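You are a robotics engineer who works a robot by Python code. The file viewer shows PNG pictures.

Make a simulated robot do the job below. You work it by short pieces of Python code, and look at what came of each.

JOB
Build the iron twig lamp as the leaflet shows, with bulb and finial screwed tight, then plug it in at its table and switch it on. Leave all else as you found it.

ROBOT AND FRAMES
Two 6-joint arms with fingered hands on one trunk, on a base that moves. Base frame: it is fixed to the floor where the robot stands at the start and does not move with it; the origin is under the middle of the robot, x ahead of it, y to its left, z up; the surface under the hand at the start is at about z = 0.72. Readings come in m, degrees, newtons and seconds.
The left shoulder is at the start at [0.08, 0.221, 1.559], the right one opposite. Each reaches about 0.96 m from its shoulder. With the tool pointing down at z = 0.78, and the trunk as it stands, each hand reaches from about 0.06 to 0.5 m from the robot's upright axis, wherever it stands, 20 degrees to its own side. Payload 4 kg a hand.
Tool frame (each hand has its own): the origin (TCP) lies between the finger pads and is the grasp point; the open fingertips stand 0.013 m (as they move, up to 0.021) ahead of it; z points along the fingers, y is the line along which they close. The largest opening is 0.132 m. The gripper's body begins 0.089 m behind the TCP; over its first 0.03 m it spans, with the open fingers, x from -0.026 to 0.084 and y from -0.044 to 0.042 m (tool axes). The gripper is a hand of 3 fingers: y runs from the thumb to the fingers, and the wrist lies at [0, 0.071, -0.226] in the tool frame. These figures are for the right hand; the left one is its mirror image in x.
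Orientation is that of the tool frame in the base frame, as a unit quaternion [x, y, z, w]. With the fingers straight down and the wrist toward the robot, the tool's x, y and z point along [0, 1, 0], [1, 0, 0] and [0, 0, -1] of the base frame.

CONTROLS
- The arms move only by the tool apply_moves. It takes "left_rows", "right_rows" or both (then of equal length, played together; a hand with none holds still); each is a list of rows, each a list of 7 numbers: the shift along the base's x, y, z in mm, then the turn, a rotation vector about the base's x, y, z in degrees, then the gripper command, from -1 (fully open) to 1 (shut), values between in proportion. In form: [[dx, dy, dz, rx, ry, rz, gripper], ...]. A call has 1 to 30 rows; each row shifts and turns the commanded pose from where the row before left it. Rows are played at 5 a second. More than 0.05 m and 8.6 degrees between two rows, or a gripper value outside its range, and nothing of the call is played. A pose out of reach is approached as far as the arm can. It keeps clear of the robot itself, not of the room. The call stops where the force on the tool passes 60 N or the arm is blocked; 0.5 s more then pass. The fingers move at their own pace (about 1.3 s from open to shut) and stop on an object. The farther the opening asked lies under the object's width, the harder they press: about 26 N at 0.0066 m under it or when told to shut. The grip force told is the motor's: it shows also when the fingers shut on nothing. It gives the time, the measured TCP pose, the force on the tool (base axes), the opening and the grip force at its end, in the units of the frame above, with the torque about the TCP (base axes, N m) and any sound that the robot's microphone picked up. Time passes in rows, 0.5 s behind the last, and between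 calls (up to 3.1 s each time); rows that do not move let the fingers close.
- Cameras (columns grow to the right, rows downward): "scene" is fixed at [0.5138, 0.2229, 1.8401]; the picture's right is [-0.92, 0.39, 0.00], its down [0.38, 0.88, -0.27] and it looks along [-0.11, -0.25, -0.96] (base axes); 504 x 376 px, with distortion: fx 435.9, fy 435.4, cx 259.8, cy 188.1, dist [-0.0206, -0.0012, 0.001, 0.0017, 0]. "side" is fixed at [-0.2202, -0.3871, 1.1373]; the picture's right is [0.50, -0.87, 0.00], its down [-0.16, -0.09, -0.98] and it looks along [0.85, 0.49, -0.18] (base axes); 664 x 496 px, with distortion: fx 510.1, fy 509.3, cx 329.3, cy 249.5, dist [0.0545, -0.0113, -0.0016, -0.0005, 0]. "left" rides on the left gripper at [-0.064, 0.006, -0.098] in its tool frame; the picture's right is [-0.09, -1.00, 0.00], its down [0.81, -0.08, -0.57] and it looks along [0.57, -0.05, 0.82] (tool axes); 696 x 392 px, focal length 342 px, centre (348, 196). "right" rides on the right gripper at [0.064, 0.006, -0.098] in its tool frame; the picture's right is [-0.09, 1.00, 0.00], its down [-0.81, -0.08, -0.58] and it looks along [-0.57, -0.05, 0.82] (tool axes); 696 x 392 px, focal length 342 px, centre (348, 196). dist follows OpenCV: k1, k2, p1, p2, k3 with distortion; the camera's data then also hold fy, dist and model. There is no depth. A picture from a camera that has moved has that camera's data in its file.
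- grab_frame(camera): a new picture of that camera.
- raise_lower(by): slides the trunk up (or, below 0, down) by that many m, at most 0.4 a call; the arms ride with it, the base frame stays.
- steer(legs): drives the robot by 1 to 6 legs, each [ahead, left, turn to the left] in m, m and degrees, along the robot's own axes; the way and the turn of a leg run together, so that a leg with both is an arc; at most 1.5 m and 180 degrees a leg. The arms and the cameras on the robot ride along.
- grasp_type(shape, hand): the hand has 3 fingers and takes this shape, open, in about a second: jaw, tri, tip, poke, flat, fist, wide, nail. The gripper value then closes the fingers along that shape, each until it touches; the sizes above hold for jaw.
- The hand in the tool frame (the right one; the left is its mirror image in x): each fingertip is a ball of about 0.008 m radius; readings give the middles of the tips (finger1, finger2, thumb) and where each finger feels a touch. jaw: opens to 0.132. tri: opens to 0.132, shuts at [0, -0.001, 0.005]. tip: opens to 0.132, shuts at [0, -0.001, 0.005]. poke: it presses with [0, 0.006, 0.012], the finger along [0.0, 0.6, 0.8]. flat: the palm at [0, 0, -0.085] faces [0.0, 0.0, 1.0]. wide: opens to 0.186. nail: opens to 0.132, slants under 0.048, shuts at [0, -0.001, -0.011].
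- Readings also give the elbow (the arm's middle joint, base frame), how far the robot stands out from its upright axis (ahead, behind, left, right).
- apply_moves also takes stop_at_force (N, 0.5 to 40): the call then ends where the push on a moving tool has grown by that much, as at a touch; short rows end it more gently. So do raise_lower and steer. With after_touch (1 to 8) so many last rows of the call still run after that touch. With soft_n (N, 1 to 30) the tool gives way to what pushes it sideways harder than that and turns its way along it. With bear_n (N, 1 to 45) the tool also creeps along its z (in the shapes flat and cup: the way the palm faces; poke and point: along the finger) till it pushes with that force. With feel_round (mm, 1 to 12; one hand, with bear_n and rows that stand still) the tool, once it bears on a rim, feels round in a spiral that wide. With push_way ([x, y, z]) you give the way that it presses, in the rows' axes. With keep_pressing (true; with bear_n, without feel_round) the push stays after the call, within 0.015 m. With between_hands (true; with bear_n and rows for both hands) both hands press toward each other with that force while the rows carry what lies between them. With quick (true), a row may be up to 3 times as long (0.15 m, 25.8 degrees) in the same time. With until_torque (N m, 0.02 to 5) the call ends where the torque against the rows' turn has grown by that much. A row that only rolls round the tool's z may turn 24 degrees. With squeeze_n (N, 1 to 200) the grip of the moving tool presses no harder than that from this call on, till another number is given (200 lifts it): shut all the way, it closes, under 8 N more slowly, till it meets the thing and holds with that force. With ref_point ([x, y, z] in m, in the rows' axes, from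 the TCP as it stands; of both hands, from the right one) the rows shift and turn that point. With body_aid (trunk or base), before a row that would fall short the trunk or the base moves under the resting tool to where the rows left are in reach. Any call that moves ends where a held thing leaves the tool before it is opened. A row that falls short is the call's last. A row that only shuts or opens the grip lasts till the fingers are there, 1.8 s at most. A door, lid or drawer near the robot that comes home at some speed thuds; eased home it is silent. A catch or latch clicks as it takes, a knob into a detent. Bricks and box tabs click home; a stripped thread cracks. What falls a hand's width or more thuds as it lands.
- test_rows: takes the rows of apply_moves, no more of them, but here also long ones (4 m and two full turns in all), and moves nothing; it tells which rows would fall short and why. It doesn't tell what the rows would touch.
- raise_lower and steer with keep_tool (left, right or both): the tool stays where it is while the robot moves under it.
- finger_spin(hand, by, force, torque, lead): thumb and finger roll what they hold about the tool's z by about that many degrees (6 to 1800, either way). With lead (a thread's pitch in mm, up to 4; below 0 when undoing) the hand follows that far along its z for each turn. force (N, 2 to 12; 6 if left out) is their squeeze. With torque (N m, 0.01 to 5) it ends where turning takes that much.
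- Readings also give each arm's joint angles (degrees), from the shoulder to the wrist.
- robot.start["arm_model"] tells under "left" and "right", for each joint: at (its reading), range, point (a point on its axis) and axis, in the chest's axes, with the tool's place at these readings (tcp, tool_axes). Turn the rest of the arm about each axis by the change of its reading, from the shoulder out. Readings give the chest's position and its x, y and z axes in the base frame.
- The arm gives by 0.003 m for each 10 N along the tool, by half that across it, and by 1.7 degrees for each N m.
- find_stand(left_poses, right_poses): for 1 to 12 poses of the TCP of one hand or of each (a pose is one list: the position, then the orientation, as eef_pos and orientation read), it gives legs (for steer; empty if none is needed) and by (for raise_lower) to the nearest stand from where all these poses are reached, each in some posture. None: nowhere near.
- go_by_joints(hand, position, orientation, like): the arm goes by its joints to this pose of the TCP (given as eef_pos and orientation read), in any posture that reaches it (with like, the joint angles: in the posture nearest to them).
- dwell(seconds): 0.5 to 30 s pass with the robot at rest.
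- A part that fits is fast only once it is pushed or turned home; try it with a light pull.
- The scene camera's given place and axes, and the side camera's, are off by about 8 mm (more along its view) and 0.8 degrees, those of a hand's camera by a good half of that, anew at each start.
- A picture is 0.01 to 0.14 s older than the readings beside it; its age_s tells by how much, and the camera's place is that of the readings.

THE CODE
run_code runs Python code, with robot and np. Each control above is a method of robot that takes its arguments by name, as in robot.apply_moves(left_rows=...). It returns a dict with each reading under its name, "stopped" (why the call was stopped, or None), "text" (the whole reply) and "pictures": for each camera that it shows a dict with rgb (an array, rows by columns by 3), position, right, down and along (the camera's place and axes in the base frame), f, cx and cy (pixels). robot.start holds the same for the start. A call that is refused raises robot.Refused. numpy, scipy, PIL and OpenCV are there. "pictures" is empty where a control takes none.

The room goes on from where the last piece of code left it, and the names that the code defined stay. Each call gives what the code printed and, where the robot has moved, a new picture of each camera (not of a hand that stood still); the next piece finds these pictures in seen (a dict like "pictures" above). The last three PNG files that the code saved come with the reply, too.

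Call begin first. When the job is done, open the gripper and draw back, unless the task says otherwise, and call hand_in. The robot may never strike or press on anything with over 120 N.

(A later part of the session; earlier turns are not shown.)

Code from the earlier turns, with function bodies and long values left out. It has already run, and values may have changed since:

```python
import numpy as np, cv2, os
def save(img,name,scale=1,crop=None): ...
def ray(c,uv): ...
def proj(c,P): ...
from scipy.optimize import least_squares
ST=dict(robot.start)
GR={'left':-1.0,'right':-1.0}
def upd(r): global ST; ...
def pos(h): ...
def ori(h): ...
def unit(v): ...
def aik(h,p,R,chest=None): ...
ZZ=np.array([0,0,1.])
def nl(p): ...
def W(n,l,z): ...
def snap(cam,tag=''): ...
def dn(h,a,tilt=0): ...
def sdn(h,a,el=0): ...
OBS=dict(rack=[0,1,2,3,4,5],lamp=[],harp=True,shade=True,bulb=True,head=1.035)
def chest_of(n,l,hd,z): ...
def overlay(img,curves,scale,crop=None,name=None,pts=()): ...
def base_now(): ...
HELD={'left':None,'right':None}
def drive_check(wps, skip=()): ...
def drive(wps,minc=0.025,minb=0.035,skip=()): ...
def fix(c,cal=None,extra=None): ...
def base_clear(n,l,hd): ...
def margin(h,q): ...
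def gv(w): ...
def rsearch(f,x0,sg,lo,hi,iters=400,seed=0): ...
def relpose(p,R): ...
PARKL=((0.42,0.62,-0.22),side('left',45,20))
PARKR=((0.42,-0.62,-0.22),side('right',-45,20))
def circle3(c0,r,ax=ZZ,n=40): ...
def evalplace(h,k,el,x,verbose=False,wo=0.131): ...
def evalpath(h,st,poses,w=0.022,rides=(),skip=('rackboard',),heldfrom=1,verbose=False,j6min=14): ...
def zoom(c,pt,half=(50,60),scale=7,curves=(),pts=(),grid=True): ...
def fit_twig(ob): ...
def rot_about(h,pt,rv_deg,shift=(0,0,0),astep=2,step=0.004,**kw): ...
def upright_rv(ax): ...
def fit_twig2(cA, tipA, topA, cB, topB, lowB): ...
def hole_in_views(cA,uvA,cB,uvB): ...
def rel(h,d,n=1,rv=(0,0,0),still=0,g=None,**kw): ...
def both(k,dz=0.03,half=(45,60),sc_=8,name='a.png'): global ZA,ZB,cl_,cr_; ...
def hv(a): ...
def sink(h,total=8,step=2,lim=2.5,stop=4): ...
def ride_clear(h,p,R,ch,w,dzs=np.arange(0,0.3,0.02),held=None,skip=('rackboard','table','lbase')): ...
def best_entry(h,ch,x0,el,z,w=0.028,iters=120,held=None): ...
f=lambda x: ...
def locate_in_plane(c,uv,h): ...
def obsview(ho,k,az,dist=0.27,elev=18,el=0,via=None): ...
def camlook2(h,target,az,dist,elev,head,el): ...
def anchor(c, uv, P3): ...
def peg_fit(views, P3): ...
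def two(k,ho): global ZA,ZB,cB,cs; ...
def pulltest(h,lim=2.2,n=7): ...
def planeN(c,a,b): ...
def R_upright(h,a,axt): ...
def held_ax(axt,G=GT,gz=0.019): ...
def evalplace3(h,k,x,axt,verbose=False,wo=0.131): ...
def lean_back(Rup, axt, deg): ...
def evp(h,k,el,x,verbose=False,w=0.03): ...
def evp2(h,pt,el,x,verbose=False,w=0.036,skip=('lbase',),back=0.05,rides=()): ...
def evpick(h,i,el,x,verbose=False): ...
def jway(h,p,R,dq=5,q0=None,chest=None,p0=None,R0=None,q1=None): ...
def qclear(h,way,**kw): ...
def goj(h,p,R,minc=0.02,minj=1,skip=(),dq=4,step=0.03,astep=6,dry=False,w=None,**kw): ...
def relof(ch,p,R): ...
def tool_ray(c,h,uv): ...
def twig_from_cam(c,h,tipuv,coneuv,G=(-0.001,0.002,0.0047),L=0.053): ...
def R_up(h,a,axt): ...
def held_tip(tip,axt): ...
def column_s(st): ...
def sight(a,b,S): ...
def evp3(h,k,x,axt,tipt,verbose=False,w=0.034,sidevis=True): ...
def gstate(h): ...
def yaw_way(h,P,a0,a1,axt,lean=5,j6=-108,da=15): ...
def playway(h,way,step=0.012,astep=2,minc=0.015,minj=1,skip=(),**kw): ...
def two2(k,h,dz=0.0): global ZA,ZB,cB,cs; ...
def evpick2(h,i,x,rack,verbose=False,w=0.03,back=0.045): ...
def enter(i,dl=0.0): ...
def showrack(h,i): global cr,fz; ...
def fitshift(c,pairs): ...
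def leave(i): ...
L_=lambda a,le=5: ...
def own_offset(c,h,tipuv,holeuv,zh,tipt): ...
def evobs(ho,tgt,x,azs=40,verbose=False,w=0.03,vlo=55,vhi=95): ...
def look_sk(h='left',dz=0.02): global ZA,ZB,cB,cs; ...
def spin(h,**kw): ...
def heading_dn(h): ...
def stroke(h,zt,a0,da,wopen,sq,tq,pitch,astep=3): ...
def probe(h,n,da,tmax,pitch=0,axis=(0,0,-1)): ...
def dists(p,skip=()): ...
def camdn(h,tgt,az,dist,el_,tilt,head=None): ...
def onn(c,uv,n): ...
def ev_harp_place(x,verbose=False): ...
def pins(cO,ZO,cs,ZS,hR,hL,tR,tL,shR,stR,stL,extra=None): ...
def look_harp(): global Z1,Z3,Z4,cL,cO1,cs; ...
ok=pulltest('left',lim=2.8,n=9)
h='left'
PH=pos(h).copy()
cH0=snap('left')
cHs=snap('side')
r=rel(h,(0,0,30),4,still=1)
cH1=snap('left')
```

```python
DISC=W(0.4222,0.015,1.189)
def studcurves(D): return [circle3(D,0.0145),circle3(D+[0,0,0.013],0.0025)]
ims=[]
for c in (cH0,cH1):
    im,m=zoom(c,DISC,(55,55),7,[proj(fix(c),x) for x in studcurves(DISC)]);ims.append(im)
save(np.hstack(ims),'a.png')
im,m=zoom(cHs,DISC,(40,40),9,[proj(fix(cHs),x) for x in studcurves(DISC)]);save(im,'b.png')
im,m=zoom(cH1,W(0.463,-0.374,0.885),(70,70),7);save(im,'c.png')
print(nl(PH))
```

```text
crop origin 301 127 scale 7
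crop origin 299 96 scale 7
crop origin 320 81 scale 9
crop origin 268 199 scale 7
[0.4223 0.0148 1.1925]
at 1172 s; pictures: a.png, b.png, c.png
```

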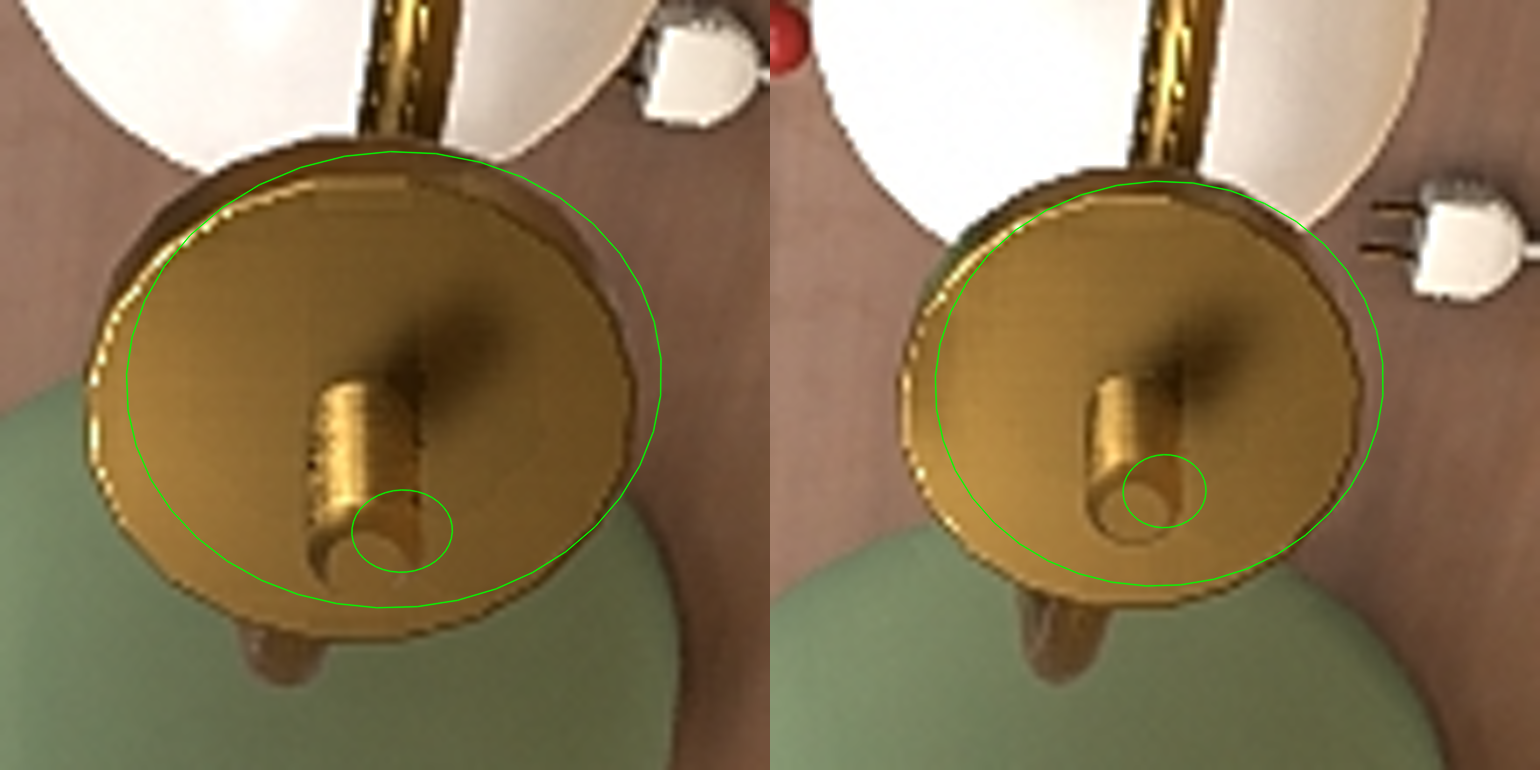

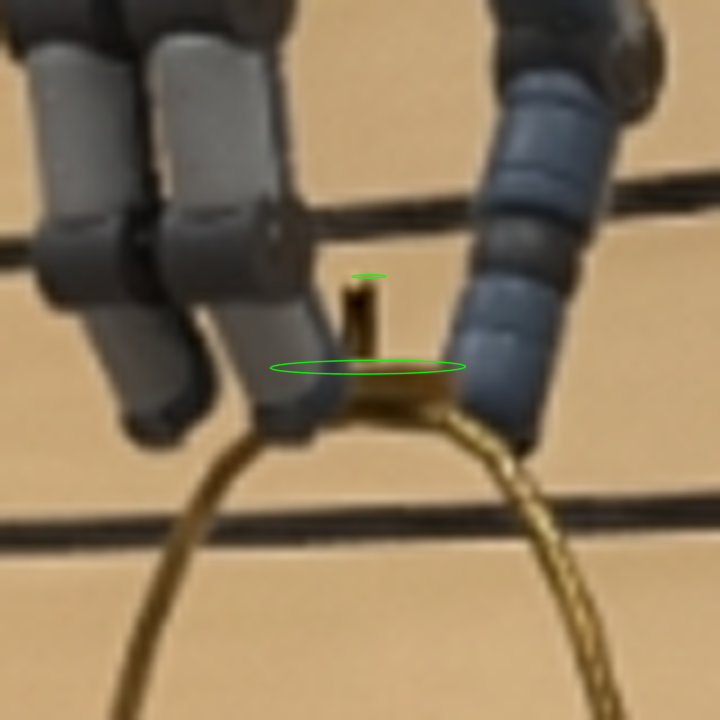

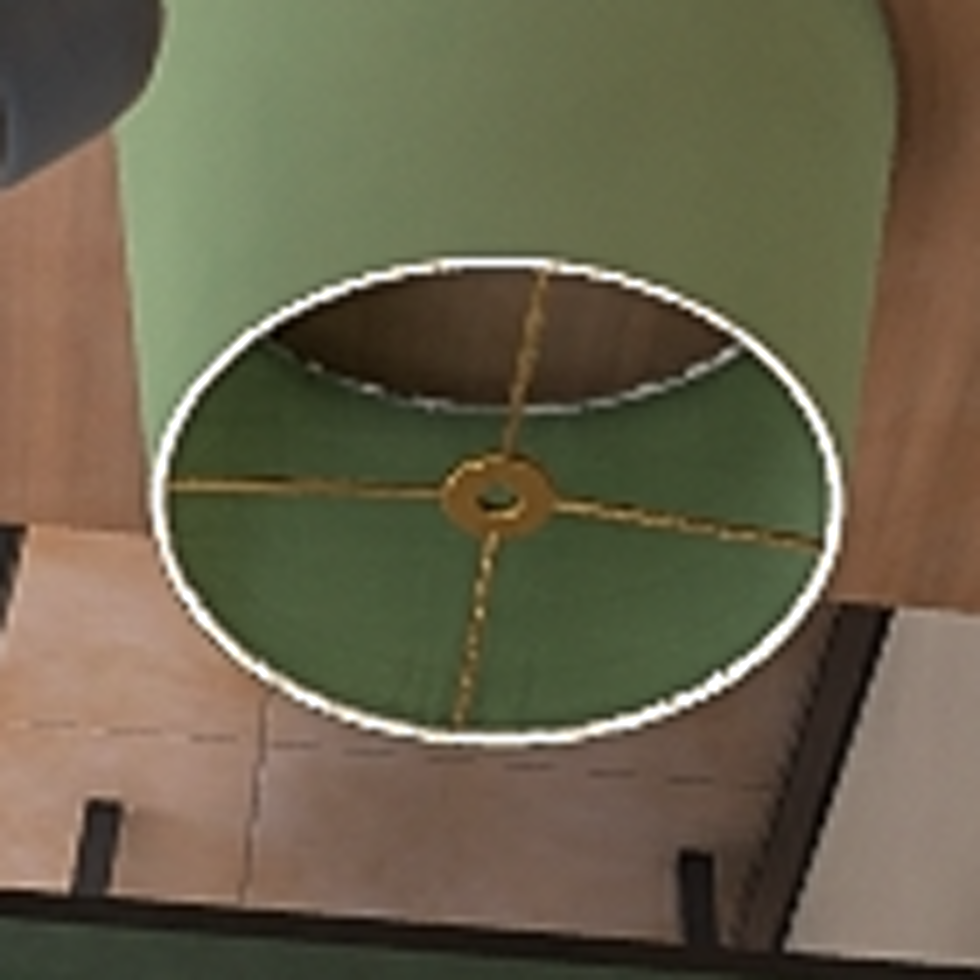

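```python
AX=W(0.4215,0.0148,0)
def evshade(h,x,zs=(1.16,1.26,1.365),verbose=False,P0=AX,cz=1.585):
    n,l,hd,a,tilt=x
    if base_clear(n,l,hd)<0.04: return -1+base_clear(n,l,hd)
    ch=chest_of(n,l,hd,cz);R=dn(h,a,tilt);m=99;cc=9
    for z in zs:
        p=P0+[0,0,z]
        s=[q for q in aik(h,p,R,ch) if q[5]<0]
        if not s: return -50
        q=s[0];m=min(m,margin(h,q),q[3]-20)
        if verbose: print(z,np.round(q))
    return m
for h in('right','left'):
  for tilt in (0,10,20):
    for a in (-45,0,45):
        f=lambda y: evshade(h,[*y,a,tilt])
        bestv=max((rsearch(f,[-0.25,l0,0],[0.05,0.08,10],[-0.45,-0.5,-45],[0,0.5,45],iters=150,seed=s) for s,l0 in enumerate((-0.2,0.2))),key=lambda t:t[0])
        print(h,tilt,a,'%.1f'%bestv[0],np.round(bestv[1],2))
```

```text
right 0 -45 -1.0 [-0.38  0.21 -9.12]
right 0 0 13.1 [-0.34  0.47  9.11]
right 0 45 25.7 [-0.33  0.34 -6.9 ]
right 10 -45 -1.0 [-0.38  0.21 -9.12]
right 10 0 19.1 [-0.3   0.5  -9.81]
right 10 45 29.5 [ -0.28   0.34 -24.63]
right 20 -45 -1.0 [ -0.37   0.37 -13.44]
right 20 0 24.9 [ -0.31   0.5  -14.09]
right 20 45 33.0 [ -0.33   0.34 -14.5 ]
left 0 -45 25.5 [-0.26 -0.31 26.83]
left 0 0 14.8 [-0.25 -0.5  12.34]
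left 0 45 -1.0 [ -0.38  -0.45 -13.78]
left 10 -45 29.5 [-0.25 -0.31 32.61]
left 10 0 20.3 [-0.19 -0.5  32.51]
left 10 45 -1.0 [-0.39 -0.5   4.21]
left 20 -45 33.4 [-0.25 -0.29 35.52]
left 20 0 25.7 [-0.25 -0.5  24.85]
left 20 45 4.7 [ -0.35  -0.5  -45.  ]
at 1172 s; pictures: none, as the robot has not moved
```

```python
for x in ([-0.22,0.15,0,45,0],[-0.25,0.15,0,45,0],[-0.25,0.1,0,45,0],[-0.22,0.1,0,45,10],[-0.2,0.041,-4.5,45,0],[-0.25,0.041,-4.5,45,0],[-0.25,0.2,-4.5,45,0]):
    print(x,evshade('right',x,verbose=True))
    for cz in (1.585,1.45,1.35):
        print('   pick',cz,evshade('right',x,zs=(0.86,0.95),P0=W(0.463,-0.374,0),cz=cz,verbose=True))
print(qclear('left',[(W(0.42,0.03,1.25),ori('left')),(W(0.36,0.2,1.25),dn('left',-70)),(W(0.27,0.38,1.22),dn('left',-45))]))
print(PARKR,PARKL)
```

```text
1.16 [ -15.   28.    0.   88.  -34.  -92. -129.]
1.26 [ -15.   35.    0.   94.  -35. -103. -136.]
1.365 [ -15.   45.    0.   97.  -37. -113. -144.]
[-0.22, 0.15, 0, 45, 0] 1.556140519460584
   pick 1.585 -50
0.86 [  24.   45.    0.   29.  -22.  -38. -147.]
0.95 [  24.   40.    0.   55.  -16.  -57. -155.]
   pick 1.45 9.036211106558554
0.86 [  24.   40.    0.   57.  -15.  -59. -156.]
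0.95 [  24.   42.    0.   68.  -14.  -72. -160.]
   pick 1.35 12.374292324773563
1.16 [ -14.   32.    0.   80.  -33.  -89. -128.]
1.26 [ -14.   39.    0.   87.  -34. -100. -135.]
1.365 [ -14.   48.    0.   89.  -36. -110. -142.]
[-0.25, 0.15, 0, 45, 0] 4.9784579090124765
   pick 1.585 -50
   pick 1.45 -50
0.86 [  23.   46.    0.   44.  -17.  -54. -153.]
0.95 [  23.   47.    0.   58.  -15.  -68. -157.]
   pick 1.35 14.66421149635758
1.16 [ -19.   35.    0.   76.  -35.  -91. -123.]
1.26 [ -19.   40.    0.   83.  -36. -101. -131.]
1.365 [ -19.   50.    0.   86.  -38. -110. -138.]
[-0.25, 0.1, 0, 45, 0] 4.570921239088989
   pick 1.585 -50
   pick 1.45 -50
0.86 [  19.   42.    0.   53.  -19.  -59. -149.]
0.95 [  19.   43.    0.   65.  -17.  -72. -154.]
   pick 1.35 17.90905415820737
1.16 [ -18.   25.    0.   92.  -31.  -89. -121.]
1.26 [ -18.   32.    0.   99.  -31. -101. -128.]
1.365 [ -18.   42.    0.  101.  -33. -111. -135.]
[-0.22, 0.1, 0, 45, 10] 3.6091174048826247
   pick 1.585 -50
0.86 [  24.   34.    0.   48.  -10.  -43. -150.]
0.95 [  23.   33.    0.   66.   -8.  -59. -153.]
   pick 1.45 18.675502092570355
0.86 [  23.   33.    0.   68.   -7.  -60. -154.]
0.95 [  23.   36.    0.   78.   -7.  -73. -155.]
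   pick 1.35 16.67585087197793
1.16 [ -30.   34.    0.   78.  -38.  -95. -118.]
1.26 [ -30.   40.    0.   85.  -39. -105. -126.]
1.365 [ -30.   49.    0.   87.  -42. -114. -134.]
[-0.2, 0.041, -4.5, 45, 0] 0.7663340836481893
   pick 1.585 -50
0.86 [  10.   33.    0.   51.  -25.  -51. -139.]
0.95 [   9.   32.    0.   69.  -21.  -66. -146.]
   pick 1.45 25.634530821186473
0.86 [   9.   32.    0.   70.  -21.  -68. -147.]
0.95 [   9.   35.    0.   80.  -20.  -80. -152.]
   pick 1.35 20.299067871959153
1.16 [ -28.   42.    0.   64.  -37.  -89. -116.]
1.26 [ -28.   47.    0.   72.  -37.  -99. -124.]
1.365 [ -28.   55.    0.   74.  -39. -108. -131.]
[-0.25, 0.041, -4.5, 45, 0] 6.981192457943095
   pick 1.585 -50
0.86 [   8.   52.    0.   15.  -34.  -37. -126.]
0.95 [   8.   42.    0.   51.  -23.  -60. -142.]
   pick 1.45 -4.839392683845158
0.86 [   8.   41.    0.   53.  -23.  -61. -143.]
0.95 [   8.   43.    0.   65.  -21.  -74. -148.]
   pick 1.35 23.64797304595774
1.16 [ -14.   34.    0.   78.  -31.  -86. -131.]
1.26 [ -14.   40.    0.   85.  -32.  -97. -138.]
1.365 [ -14.   49.    0.   87.  -33. -107. -144.]
[-0.25, 0.2, -4.5, 45, 0] 7.777438260825576
   pick 1.585 -50
   pick 1.45 -50
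   pick 1.35 -50
-> [0.42 0.03 1.25] q [ -25.   26.    0.  109.  -22.  -99. -157.] jm 15 jump 2 | body 0.114 ('lharp', 0) | fing 0.030 ('lharp', 0) 
  -> [0.27 0.38 1.22] q [  20.   -0.    0.  140.  -19. -103. -161.] jm 7 jump 2 | body 0.213 ('other', 23) | fing 0.181 ('lharp', 0)
(0.03419967339724003, 6.596808311632344, array([  19.8373,   -0.3534,    0.    ,  140.4032,  -19.3278, -103.4061, -160.7115]))
((0.42, -0.62, -0.22), array([[ 0.2418, -0.7071,  0.6645],
       [-0.2418, -0.7071, -0.6645],
       [ 0.9397, -0.    , -0.342 ]])) ((0.42, 0.62, -0.22), array([[-0.2418, -0.7071,  0.6645],
       [-0.2418,  0.7071,  0.6645],
       [-0.9397,  0.    , -0.342 ]]))
at 1172 s; pictures: none, as the robot has not moved
```

```python
r=playway('left',[(W(0.42,0.03,1.25),ori('left')),(W(0.37,0.2,1.25),dn('left',-70)),(W(0.33,0.40,1.22),dn('left',-45))],step=0.025,astep=4)
h='right'
way=[(W(0.30,-0.09,1.02),sdn(h,28,0)),(W(0.33,-0.20,1.06),sdn(h,25,3)),(W(0.30,-0.40,1.22),sdn(h,-10,10))]
r=playway(h,way,step=0.02,astep=4)
def evboth(x,verbose=False):
    n,l,hd,cz=x
    return min(evshade('right',[n,l,hd,45,TILT],verbose=verbose)+8,evshade('right',[n,l,hd,45,TILT],zs=(0.86,0.95),P0=W(0.463,-0.374,0),cz=cz,verbose=verbose))
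for TILT in (0,10):
    b=max((rsearch(evboth,[-0.28,l0,-10,1.35],[0.04,0.06,8,0.04],[-0.4,-0.3,-40,1.28],[0,0.4,30,1.58],iters=300,seed=s) for s,l0 in enumerate((0,0.1,0.2))),key=lambda t:t[0])
    print(TILT,b);evboth(b[1],True)
```

```text
-> [0.42 0.03 1.25] q [ -25.   26.    0.  109.  -22.  -99. -157.] jm 15 jump 2 | body 0.114 ('lharp', 0) | fing 0.030 ('lharp', 0) 
  -> [0.33 0.4  1.22] q [  20.    8.    0.  130.  -19. -101. -160.] jm 9 jump 2 | body 0.209 ('other', 23) | fing 0.176 ('lharp', 0)
  clear 0.034 jm 9
left pos [0.412  0.3174 1.2194] F [-0.3, 0.4, -0.3] T [0.03, 0.01, 0.04] w 0.0501 gf 0.0 q [20.6, 7.5, 0.0, 131.0, -18.6, -101.3, -160.6] stopped: None
-> [ 0.3  -0.09  1.02] q [ 14. -13.   0.  76.  91. -87. -27.] jm 12 jump 5 | body 0.113 ('ltw3', 0) | fing 0.040 ('head', 16) 
  -> [ 0.3  -0.4   1.22] q [ 52. -12.   0. 117.  82. -89.  22.] jm 14 jump 2 | body 0.218 ('shade', 0) | fing 0.169 ('lharp', 32)
  clear 0.044 jm 12
right pos [ 0.2023 -0.4608  1.2199] F [0.1, -0.7, 0.6] T [0.03, 0.02, -0.02] w 0.0269 gf 0.0 q [53.0, -12.4, 0.0, 117.2, 82.5, -90.1, 21.6] stopped: None
0 (23.096997251512988, array([ -0.2093,   0.0207, -26.5863,   1.2864]))
1.16 [ -51.   55.    0.   39.  -37.  -80. -109.]
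1.26 [ -51.   57.    0.   51.  -37.  -91. -117.]
1.365 [ -51.   64.    0.   54.  -37. -100. -124.]
0.86 [ -17.   52.    0.   43.  -24.  -64. -140.]
0.95 [ -17.   55.    0.   54.  -22.  -75. -146.]
10 (28.00159186888959, array([ -0.2683,  -0.0105, -16.0405,   1.2911]))
1.16 [ -41.   52.    0.   43.  -35.  -74. -103.]
1.26 [ -41.   55.    0.   55.  -34.  -86. -111.]
1.365 [ -41.   62.    0.   58.  -34.  -95. -117.]
0.86 [  -7.   49.    0.   49.  -18.  -60. -137.]
0.95 [  -7.   52.    0.   58.  -16.  -72. -141.]
at 1184 s; pictures: scene, right, left, side
```

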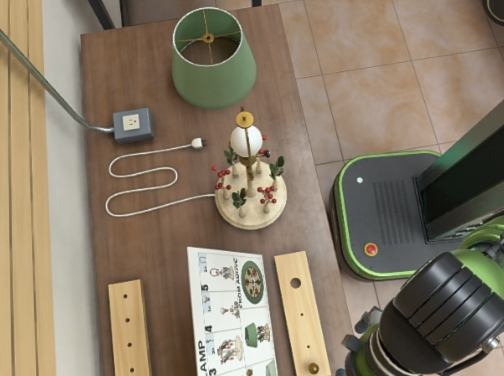

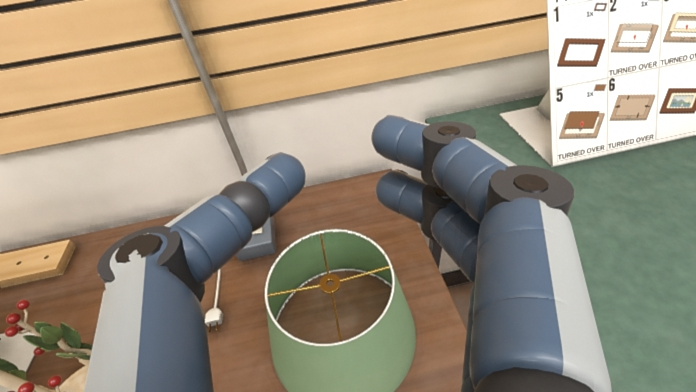

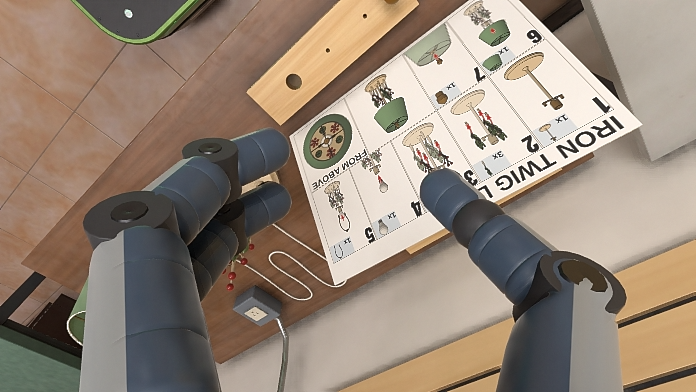

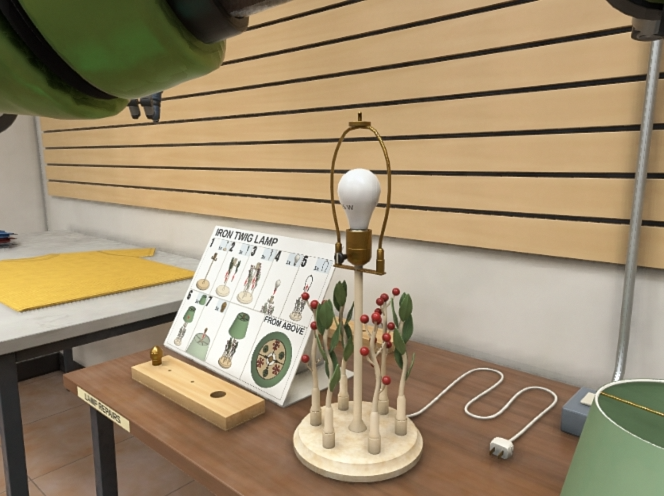

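```python
cS1=snap('right');cSs=snap('side');cSc=snap('scene')
SH=dict(c=W(0.463,-0.374,0),rt=0.085,rb=0.123,zt=0.889,zh=0.883)
def shcurves(c,S=None):
    S=S or SH;cf=fix(c)
    return [proj(cf,circle3(S['c']+[0,0,z],r,n=80)) for z,r in ((S['zt'],S['rt']),(0.72,S['rb']),(S['zh'],0.0145))]
im,m=zoom(cS1,SH['c']+[0,0,0.85],(100,90),6,shcurves(cS1));save(im,'a.png')
im,m=zoom(cSc,SH['c']+[0,0,0.85],(60,55),9,shcurves(cSc));save(im,'b.png')
im,m=zoom(cSs,SH['c']+[0,0,0.85],(70,70),7,shcurves(cSs));save(im,'c.png')
```

```text
crop origin 229 205 scale 6
crop origin 149 0 scale 9
crop origin 524 356 scale 7
at 1184 s; pictures: a.png, b.png, c.png
```

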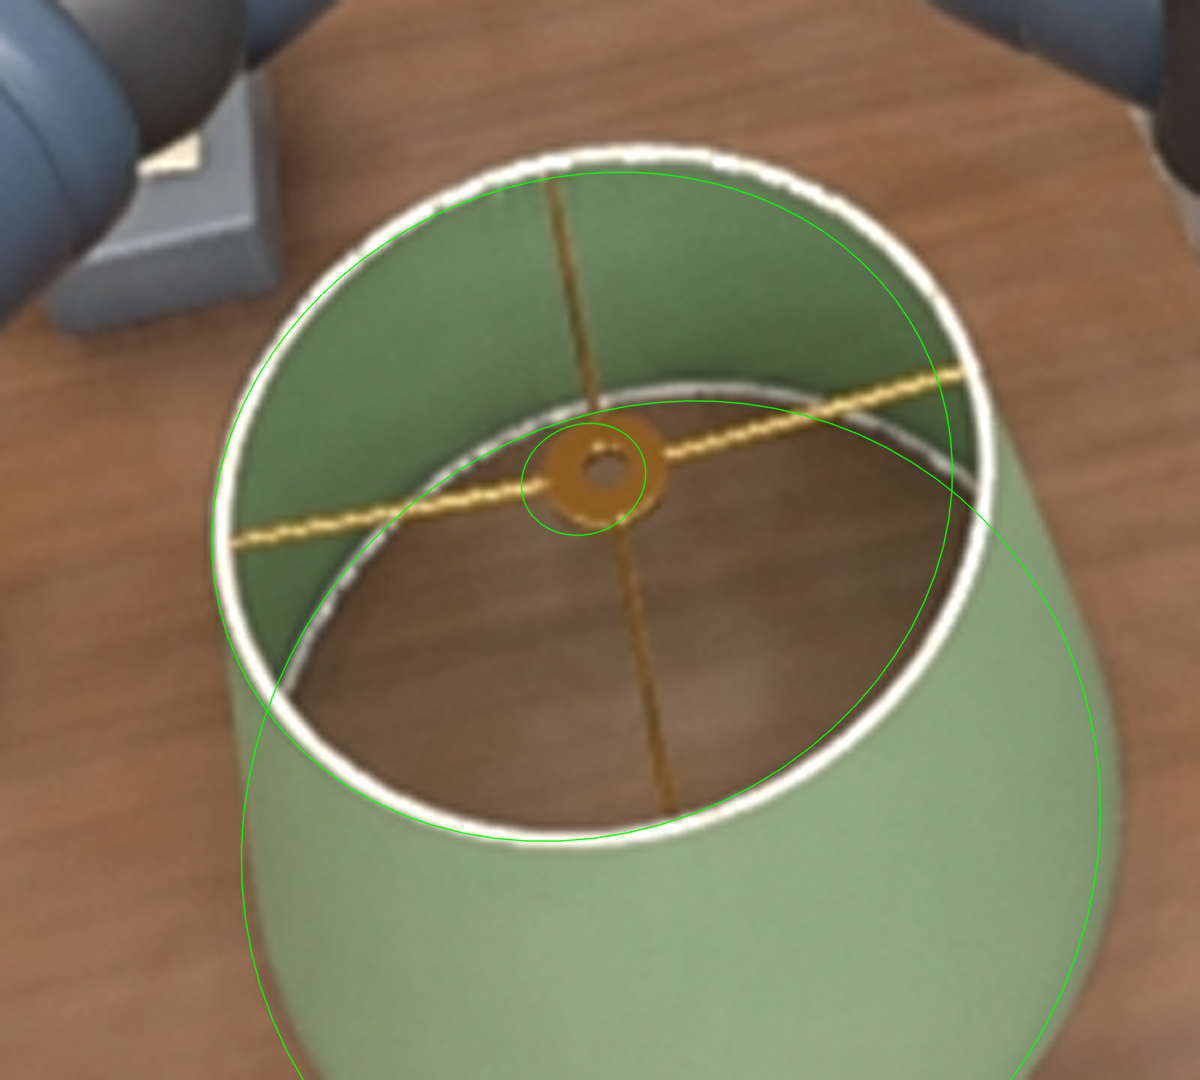

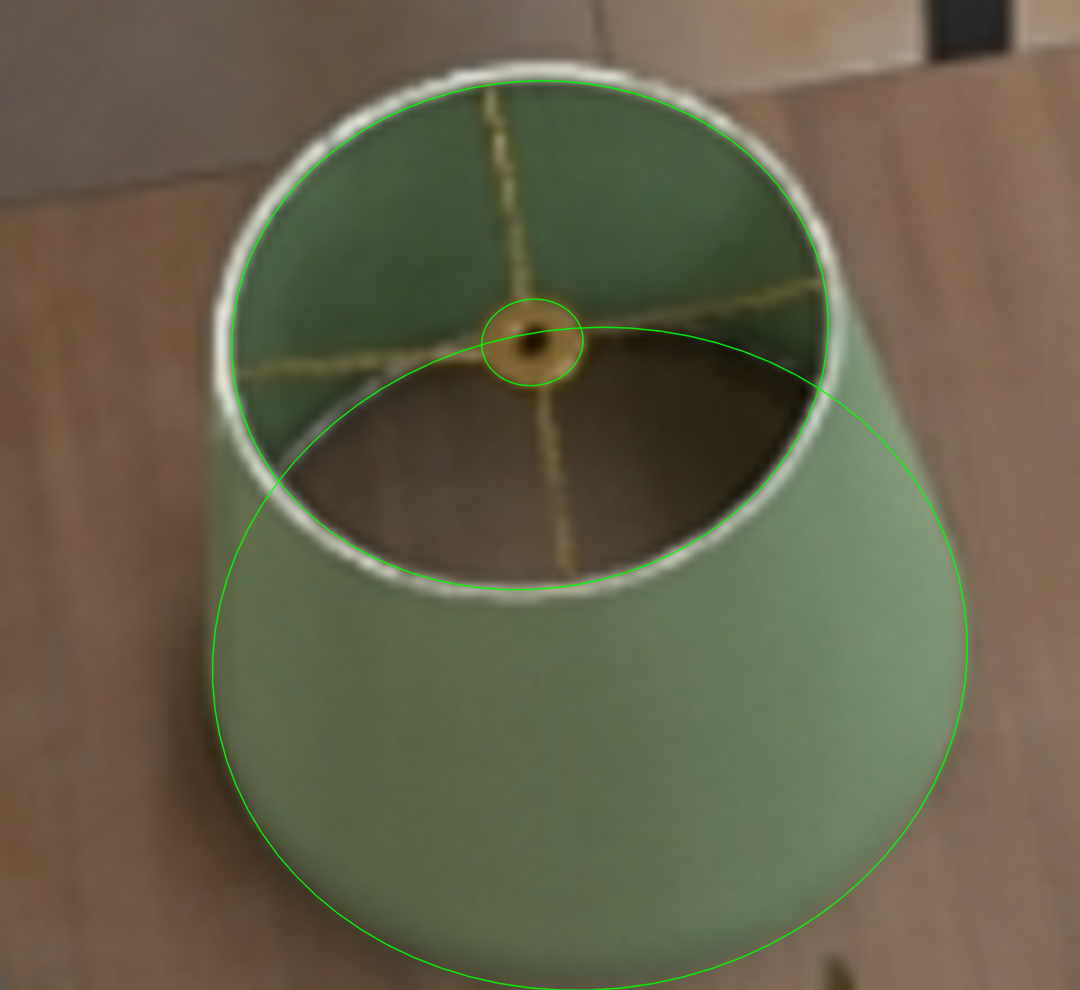

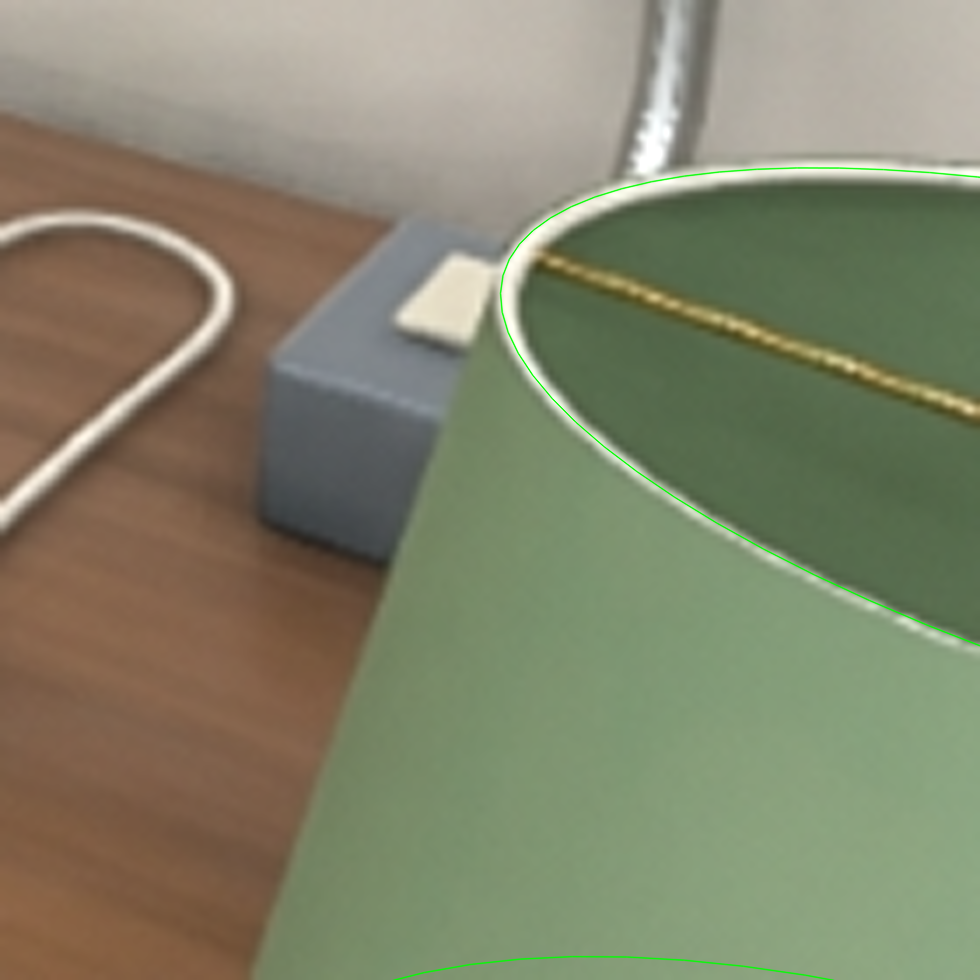

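```python
SH.update(c=W(0.464,-0.377,0),rt=0.0875,zt=0.889)
TILT=4
for x in ([-0.26,0.02,-12,1.33],[-0.25,0.03,-15,1.33],[-0.24,0.04,-18,1.33]):
    print(x,evboth(x,True))
drive_check([(-0.25,0.03,-4.5,0),(-0.25,0.03,-15,0)])
```

```text
1.16 [ -36.   49.    0.   51.  -36.  -81. -110.]
1.26 [ -36.   52.    0.   60.  -36.  -92. -118.]
1.365 [ -36.   60.    0.   63.  -36. -101. -124.]
0.86 [  -1.   48.    0.   45.  -22.  -58. -139.]
0.95 [  -1.   49.    0.   58.  -19.  -71. -144.]
[-0.26, 0.02, -12, 1.33] 21.977286062307
1.16 [ -38.   48.    0.   51.  -36.  -81. -110.]
1.26 [ -38.   52.    0.   61.  -35.  -92. -118.]
1.365 [ -38.   60.    0.   64.  -36. -101. -125.]
0.86 [  -3.   49.    0.   43.  -22.  -57. -139.]
0.95 [  -3.   50.    0.   56.  -19.  -70. -145.]
[-0.25, 0.03, -15, 1.33] 22.11848686113089
1.16 [ -41.   48.    0.   52.  -35.  -81. -111.]
1.26 [ -41.   52.    0.   62.  -35.  -92. -119.]
1.365 [ -40.   60.    0.   64.  -36. -101. -125.]
0.86 [  -6.   50.    0.   40.  -21.  -56. -139.]
0.95 [  -6.   51.    0.   54.  -19.  -69. -145.]
[-0.24, 0.04, -18, 1.33] 20.32566712274904
  drive [-0.25  0.03 -4.5   0.  ] base 0.180 [('0.326', 'lharp', 0), ('0.317', 'green', 61), ('0.485', 'rear', 3)]
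  drive [ -0.25   0.03 -15.     0.  ] base 0.163 [('0.255', 'lharp', 0), ('0.279', 'green', 16), ('0.485', 'rear', 3)]
at 1184 s; pictures: none, as the robot has not moved
```

```python
drive([(-0.25,0.03,-4.5,0),(-0.25,0.03,-15,0)])
h='right'
r=upd(robot.grasp_type(shape='wide',hand=h));GR[h]=-1
print(ST['right_width'],ST['right_fingertips'])
cw=[snap('right')]
for g in (-0.8,-0.65,-0.5,-0.35,-0.2):
    r=rel(h,(0,0,0),1,g=g,still=3,quiet=True);print(g,ST['right_width'],ST['right_fingertips'],ST['right_grasp_force'])
    if g in(-0.65,-0.2): cw.append(snap('right'))
save(np.vstack([c['rgb'] for c in cw]),'a.png')
Rs=dn(h,45,TILT)
for p in (W(0.36,-0.42,1.15),W(0.40,-0.40,1.2),W(0.3,-0.45,1.2)):
    print(goj(h,p,Rs,dry=True,w=0.13))
```

```text
drive [-0.25  0.03 -4.5   0.  ] base 0.180 [('0.326', 'lharp', 0), ('0.317', 'green', 61), ('0.485', 'rear', 3)]
  drive [ -0.25   0.03 -15.     0.  ] base 0.163 [('0.255', 'lharp', 0), ('0.279', 'green', 16), ('0.485', 'rear', 3)]
base [ -0.25    0.036 -15.4  ] chest z 1.5819
0.1846 [[0.012, 0.0998, -0.01], [-0.012, 0.0992, -0.0107], [0.0002, -0.1011, -0.0128]]
-0.8 0.1647 [[0.012, 0.0914, -0.0065], [-0.0121, 0.0909, -0.0056], [-0.0002, -0.0927, -0.0069]] 0.1
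-0.65 0.154 [[0.0113, 0.0848, -0.0008], [-0.0125, 0.0855, -0.0012], [0.0, -0.0863, -0.0018]] 0.0
-0.5 0.1364 [[0.0119, 0.0781, 0.0034], [-0.0119, 0.0768, 0.0027], [-0.0002, -0.0788, 0.0015]] 0.0
-0.35 0.1256 [[0.0119, 0.0711, 0.0051], [-0.0121, 0.0703, 0.0059], [-0.0005, -0.0724, 0.0042]] 0.0
-0.2 0.1126 [[0.0111, 0.0628, 0.0059], [-0.0125, 0.0628, 0.0046], [-0.0005, -0.0656, 0.0053]] 0.0
  -> [ 0.291 -0.436  1.189] q [ 28.  10.   0.  98.  34. -82. -66.] jm 33 jump 2 | body 0.245 ('green', 5) | fing 0.239 ('shade', 36) 
  -> [ 0.331 -0.399  1.145] q [  17.   20.    0.   90.   12.  -78. -106.] jm 36 jump 2 | body 0.263 ('green', 5) | fing 0.208 ('shade', 36) 
  -> [ 0.36 -0.42  1.15] q [   4.   32.    0.   80.  -14.  -74. -153.] jm 19 jump 2 | body 0.318 ('other', 12) | fing 0.243 ('shade', 36)
  clear 0.212 jm 15
(0.21173932430985248, np.float64(15.408437109651658))
  -> [ 0.297 -0.449  1.207] q [ 29.  11.   0.  98.  38. -84. -57.] jm 30 jump 2 | body 0.255 ('green', 5) | fing 0.253 ('shade', 36) 
  -> [ 0.35  -0.403  1.18 ] q [ 18.  22.   0.  89.  18. -82. -92.] jm 33 jump 2 | body 0.272 ('green', 5) | fing 0.228 ('shade', 36) 
  -> [ 0.4 -0.4  1.2] q [   1.   39.    0.   76.  -16.  -78. -151.] jm 21 jump 2 | body 0.318 ('other', 12) | fing 0.291 ('shade', 36)
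  clear 0.232 jm 15
(0.23214036543370106, np.float64(15.494579591015423))
  -> [ 0.258 -0.433  1.226] q [ 32.   7.   0. 106.  38. -87. -65.] jm 28 jump 2 | body 0.272 ('green', 5) | fing 0.273 ('green', 44) 
  -> [ 0.291 -0.412  1.18 ] q [  18.   20.    0.   99.    8.  -85. -125.] jm 29 jump 2 | body 0.304 ('green', 3) | fing 0.252 ('green', 36) 
  -> [ 0.3  -0.45  1.2 ] q [   9.   28.    0.   95.  -10.  -84. -160.] jm 12 jump 2 | body 0.318 ('other', 12) | fing 0.271 ('green', 36)
  clear 0.256 jm 12
(0.2564883113593299, 11.502909062858407)
at 1195 s; pictures: scene, right, left, side, a.png
```

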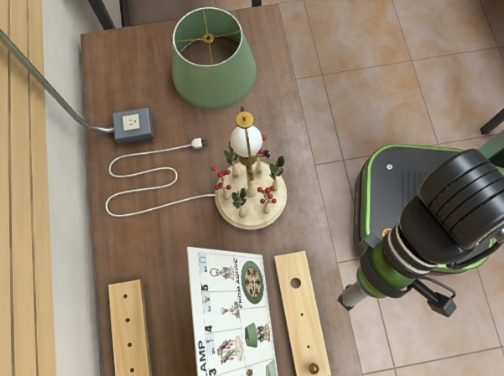

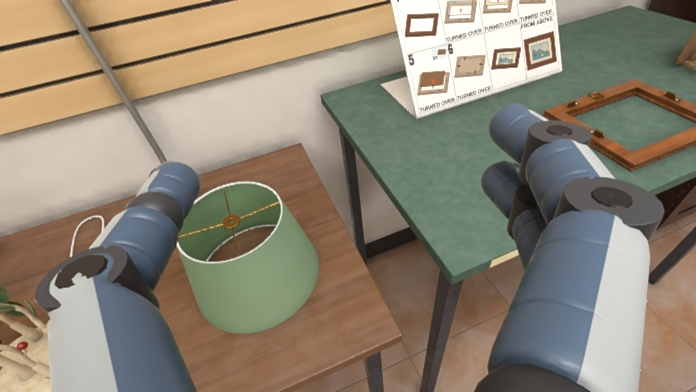

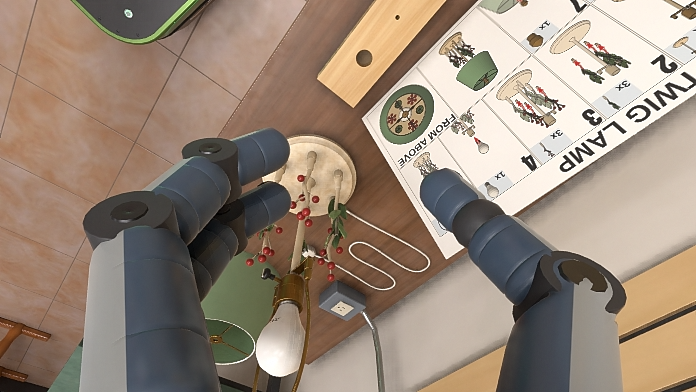

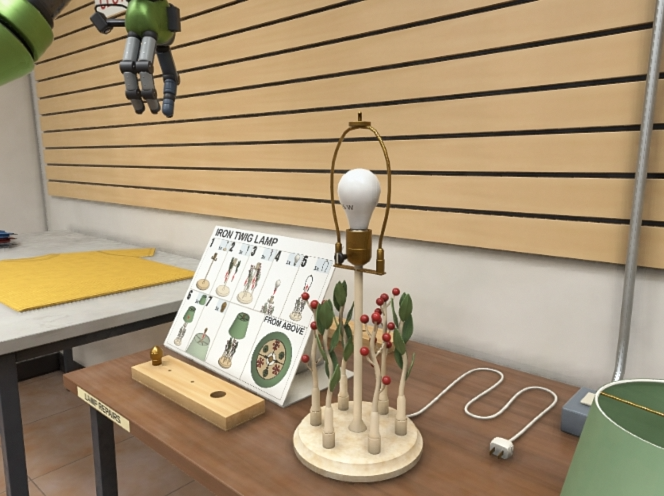

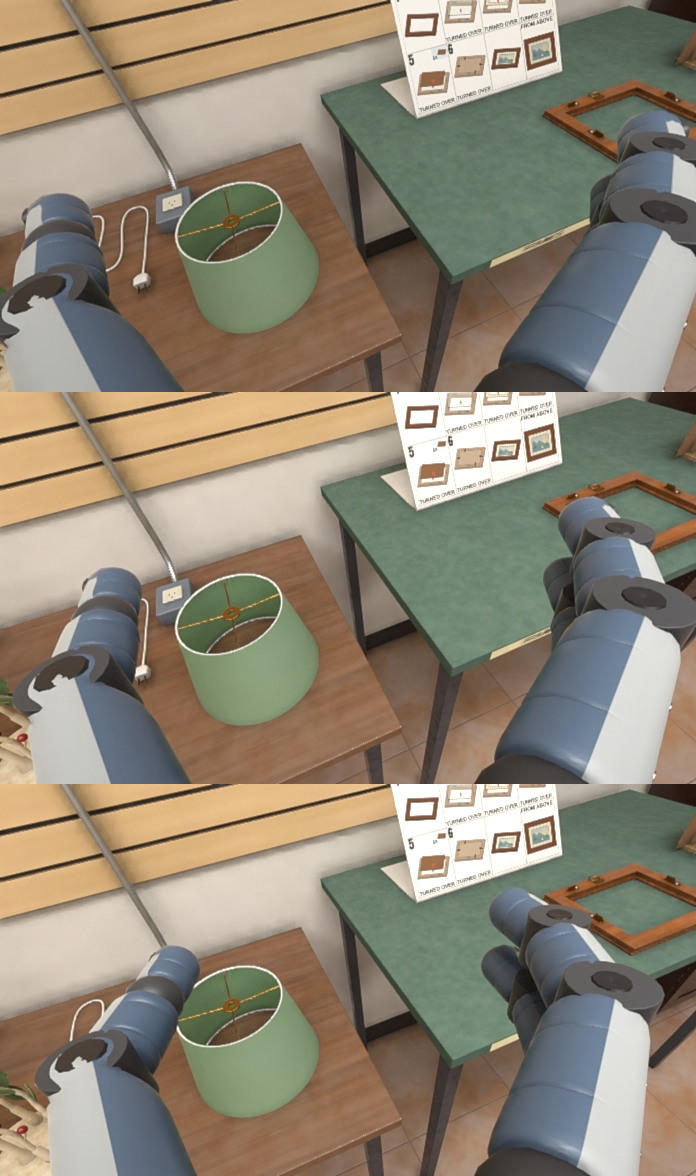

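```python
h='right'
r=goj(h,W(0.42,-0.39,1.22),Rs,w=0.13)
print(nl(pos('left')))
drive([(*base_now(),-0.24)])
print(nl(pos(h)))
r=playway(h,[(SH['c']+[0,0,0.96],Rs)])
cS2=snap('right')
im=overlay(cS2['rgb'],shcurves(cS2),2);save(im,'a.png')
```

```text
-> [ 0.303 -0.455  1.211] q [ 29.  12.   0.  97.  39. -85. -54.] jm 30 jump 2 | body 0.257 ('green', 5) | fing 0.255 ('shade', 36) 
  -> [ 0.358 -0.409  1.191] q [ 19.  23.   0.  88.  20. -83. -86.] jm 32 jump 2 | body 0.272 ('green', 5) | fing 0.234 ('shade', 36) 
  -> [ 0.42 -0.39  1.22] q [  -1.   43.    0.   72.  -17.  -78. -150.] jm 22 jump 2 | body 0.318 ('other', 12) | fing 0.294 ('lharp', 18)
  clear 0.238 jm 16
right pos [ 0.3202 -0.4733  1.2208] F [-0.5, 0.8, 0.6] T [0.0, 0.0, 0.01] w 0.113 gf 0.1 q [-0.8, 42.2, 0.0, 74.1, -16.7, -79.4, -150.4] stopped: None
[0.2888 0.2977 1.22  ]
  drive [ -0.2497   0.0357 -15.4     -0.24  ] base 0.162 [('0.201', 'ltw2', 0), ('0.076', 'shade', 0), ('0.342', 'rear', 3)]
base [ -0.25    0.036 -15.4  ] chest z 1.3441
[ 0.4184 -0.3904  0.98  ]
-> [ 0.464 -0.377  0.96 ] q [  -3.   50.    0.   56.  -19.  -70. -145.] jm 23 jump 5 | body 0.145 ('shade', 3) | fing 0.054 ('shade', 0)
  clear 0.058 jm 23
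right pos [ 0.3689 -0.4714  0.9608] F [0.4, 0.1, 0.0] T [0.02, 0.01, 0.03] w 0.113 gf 0.1 q [-3.0, 48.8, 0.0, 57.8, -18.8, -70.9, -145.3] stopped: None
at 1210 s; pictures: scene, right, left, side, a.png
```

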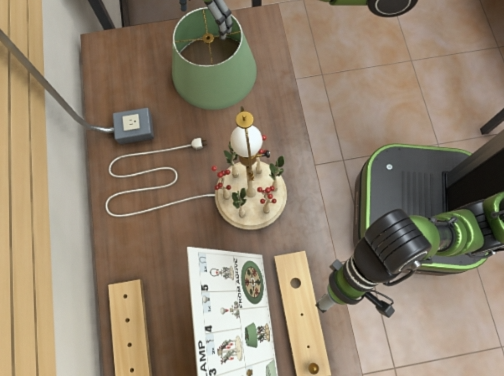

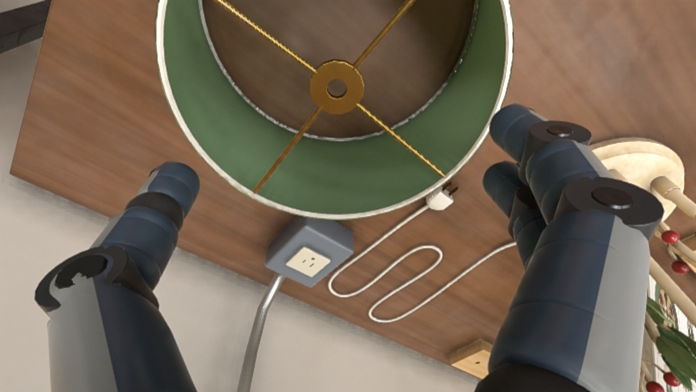

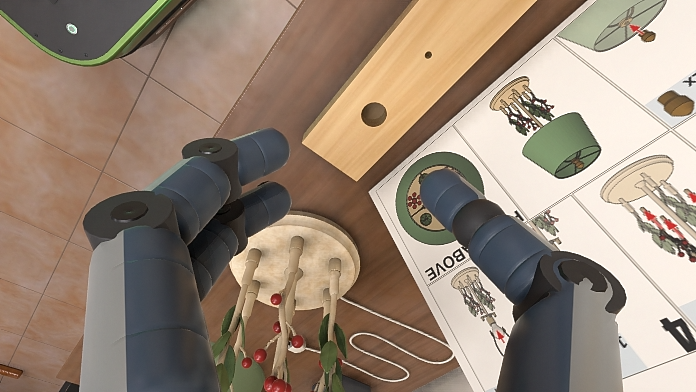

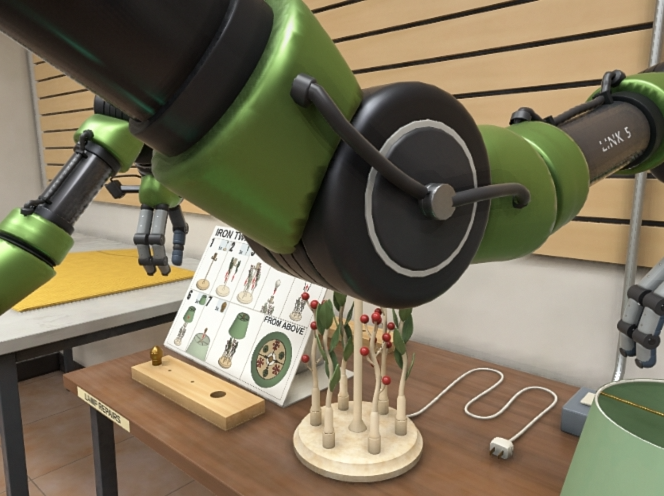

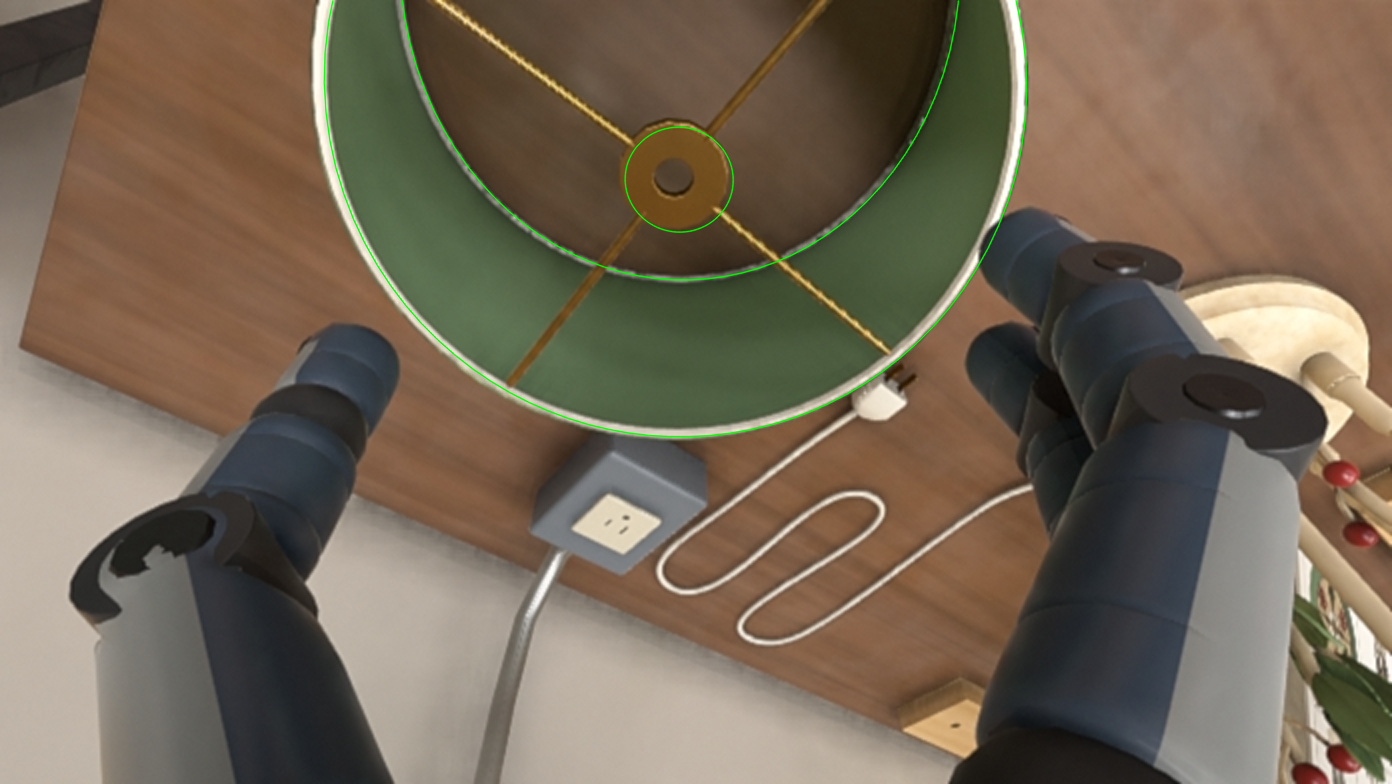

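```python
from scipy.ndimage import map_coordinates
def ridge(c,C,r,ax=ZZ,rng=9,n=90,thr=190):
    cf=fix(c);P3=circle3(C,r,ax,n);uv=proj(cf,P3);g=c['rgb'].astype(float).min(2);out=[]
    tg=np.gradient(uv,axis=0);nr=np.c_[tg[:,1],-tg[:,0]];nr/=np.linalg.norm(nr,axis=1)[:,None];t=np.arange(-rng,rng+.01,0.25)
    for q,d,P_ in zip(uv,nr,P3):
        if (P_-cf['position'])@cf['along']<0.02: continue
        xy=q+t[:,None]*d
        if xy.min()<1 or xy[:,0].max()>g.shape[1]-2 or xy[:,1].max()>g.shape[0]-2: continue
        v=map_coordinates(g,[xy[:,1],xy[:,0]],order=1)
        if v.max()<thr or v[0]>thr-25 or v[-1]>thr-25: continue
        w=np.clip(v-(v.max()+max(v[0],v[-1]))/2,0,None);out.append(q+(w@t/w.sum())*d)
    return np.array(out)
def circ_res(c,pts,C,r,ax=ZZ):
    cf=fix(c);o=cf['position'];V=np.array([ray(cf,p)[1] for p in pts]);ax=unit(ax)
    X=o+V*(((C-o)@ax)/(V@ax))[:,None];return np.linalg.norm(X-C,axis=1)-r
r=rel(h,(0,0,-35),3,still=1,quiet=True);cS3=snap('right')
C0=SH['c']+[0,0,SH['zt']]
obs=[(c,ridge(c,C0,0.0875)) for c in (cS1,cw[0],cS2,cS3)];print([len(p) for c,p in obs])
s=least_squares(lambda x: np.concatenate([circ_res(c,p,x[:3],x[3]) for c,p in obs[2:]]),[*C0,0.0875],loss='soft_l1',f_scale=0.0005);print(nl(s.x[:3]),s.x[3],np.std(s.fun))
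s=least_squares(lambda x: np.concatenate([circ_res(c,p,x[:3],x[3]) for c,p in obs]),[*C0,0.0875],loss='soft_l1',f_scale=0.0005);print(nl(s.x[:3]),s.x[3],np.std(s.fun))
for c,p in obs:
    s1=least_squares(lambda x: circ_res(c,p,x[:3],s.x[3]),s.x[:3],loss='soft_l1',f_scale=0.0005);print(nl(s1.x),np.std(s1.fun))
im=overlay(cS3['rgb'],shcurves(cS3),2,pts=obs[3][1]);save(im,'a.png')
```

```text
[90, 68, 43, 48]
[ 0.4641 -0.3786  0.889 ] 0.0870539495704154 0.0002986114945441027
[ 0.4645 -0.3793  0.8885] 0.08782763043442682 0.0006080095620893899
[ 0.4644 -0.3795  0.8897] 0.00016173639175985773
[ 0.4637 -0.3798  0.8891] 0.00017161302280524785
[ 0.4644 -0.3783  0.8876] 9.582765184821867e-05
[ 0.4648 -0.3782  0.8877] 0.0003731846405282458
at 1211 s; pictures: scene, right, side, a.png
```

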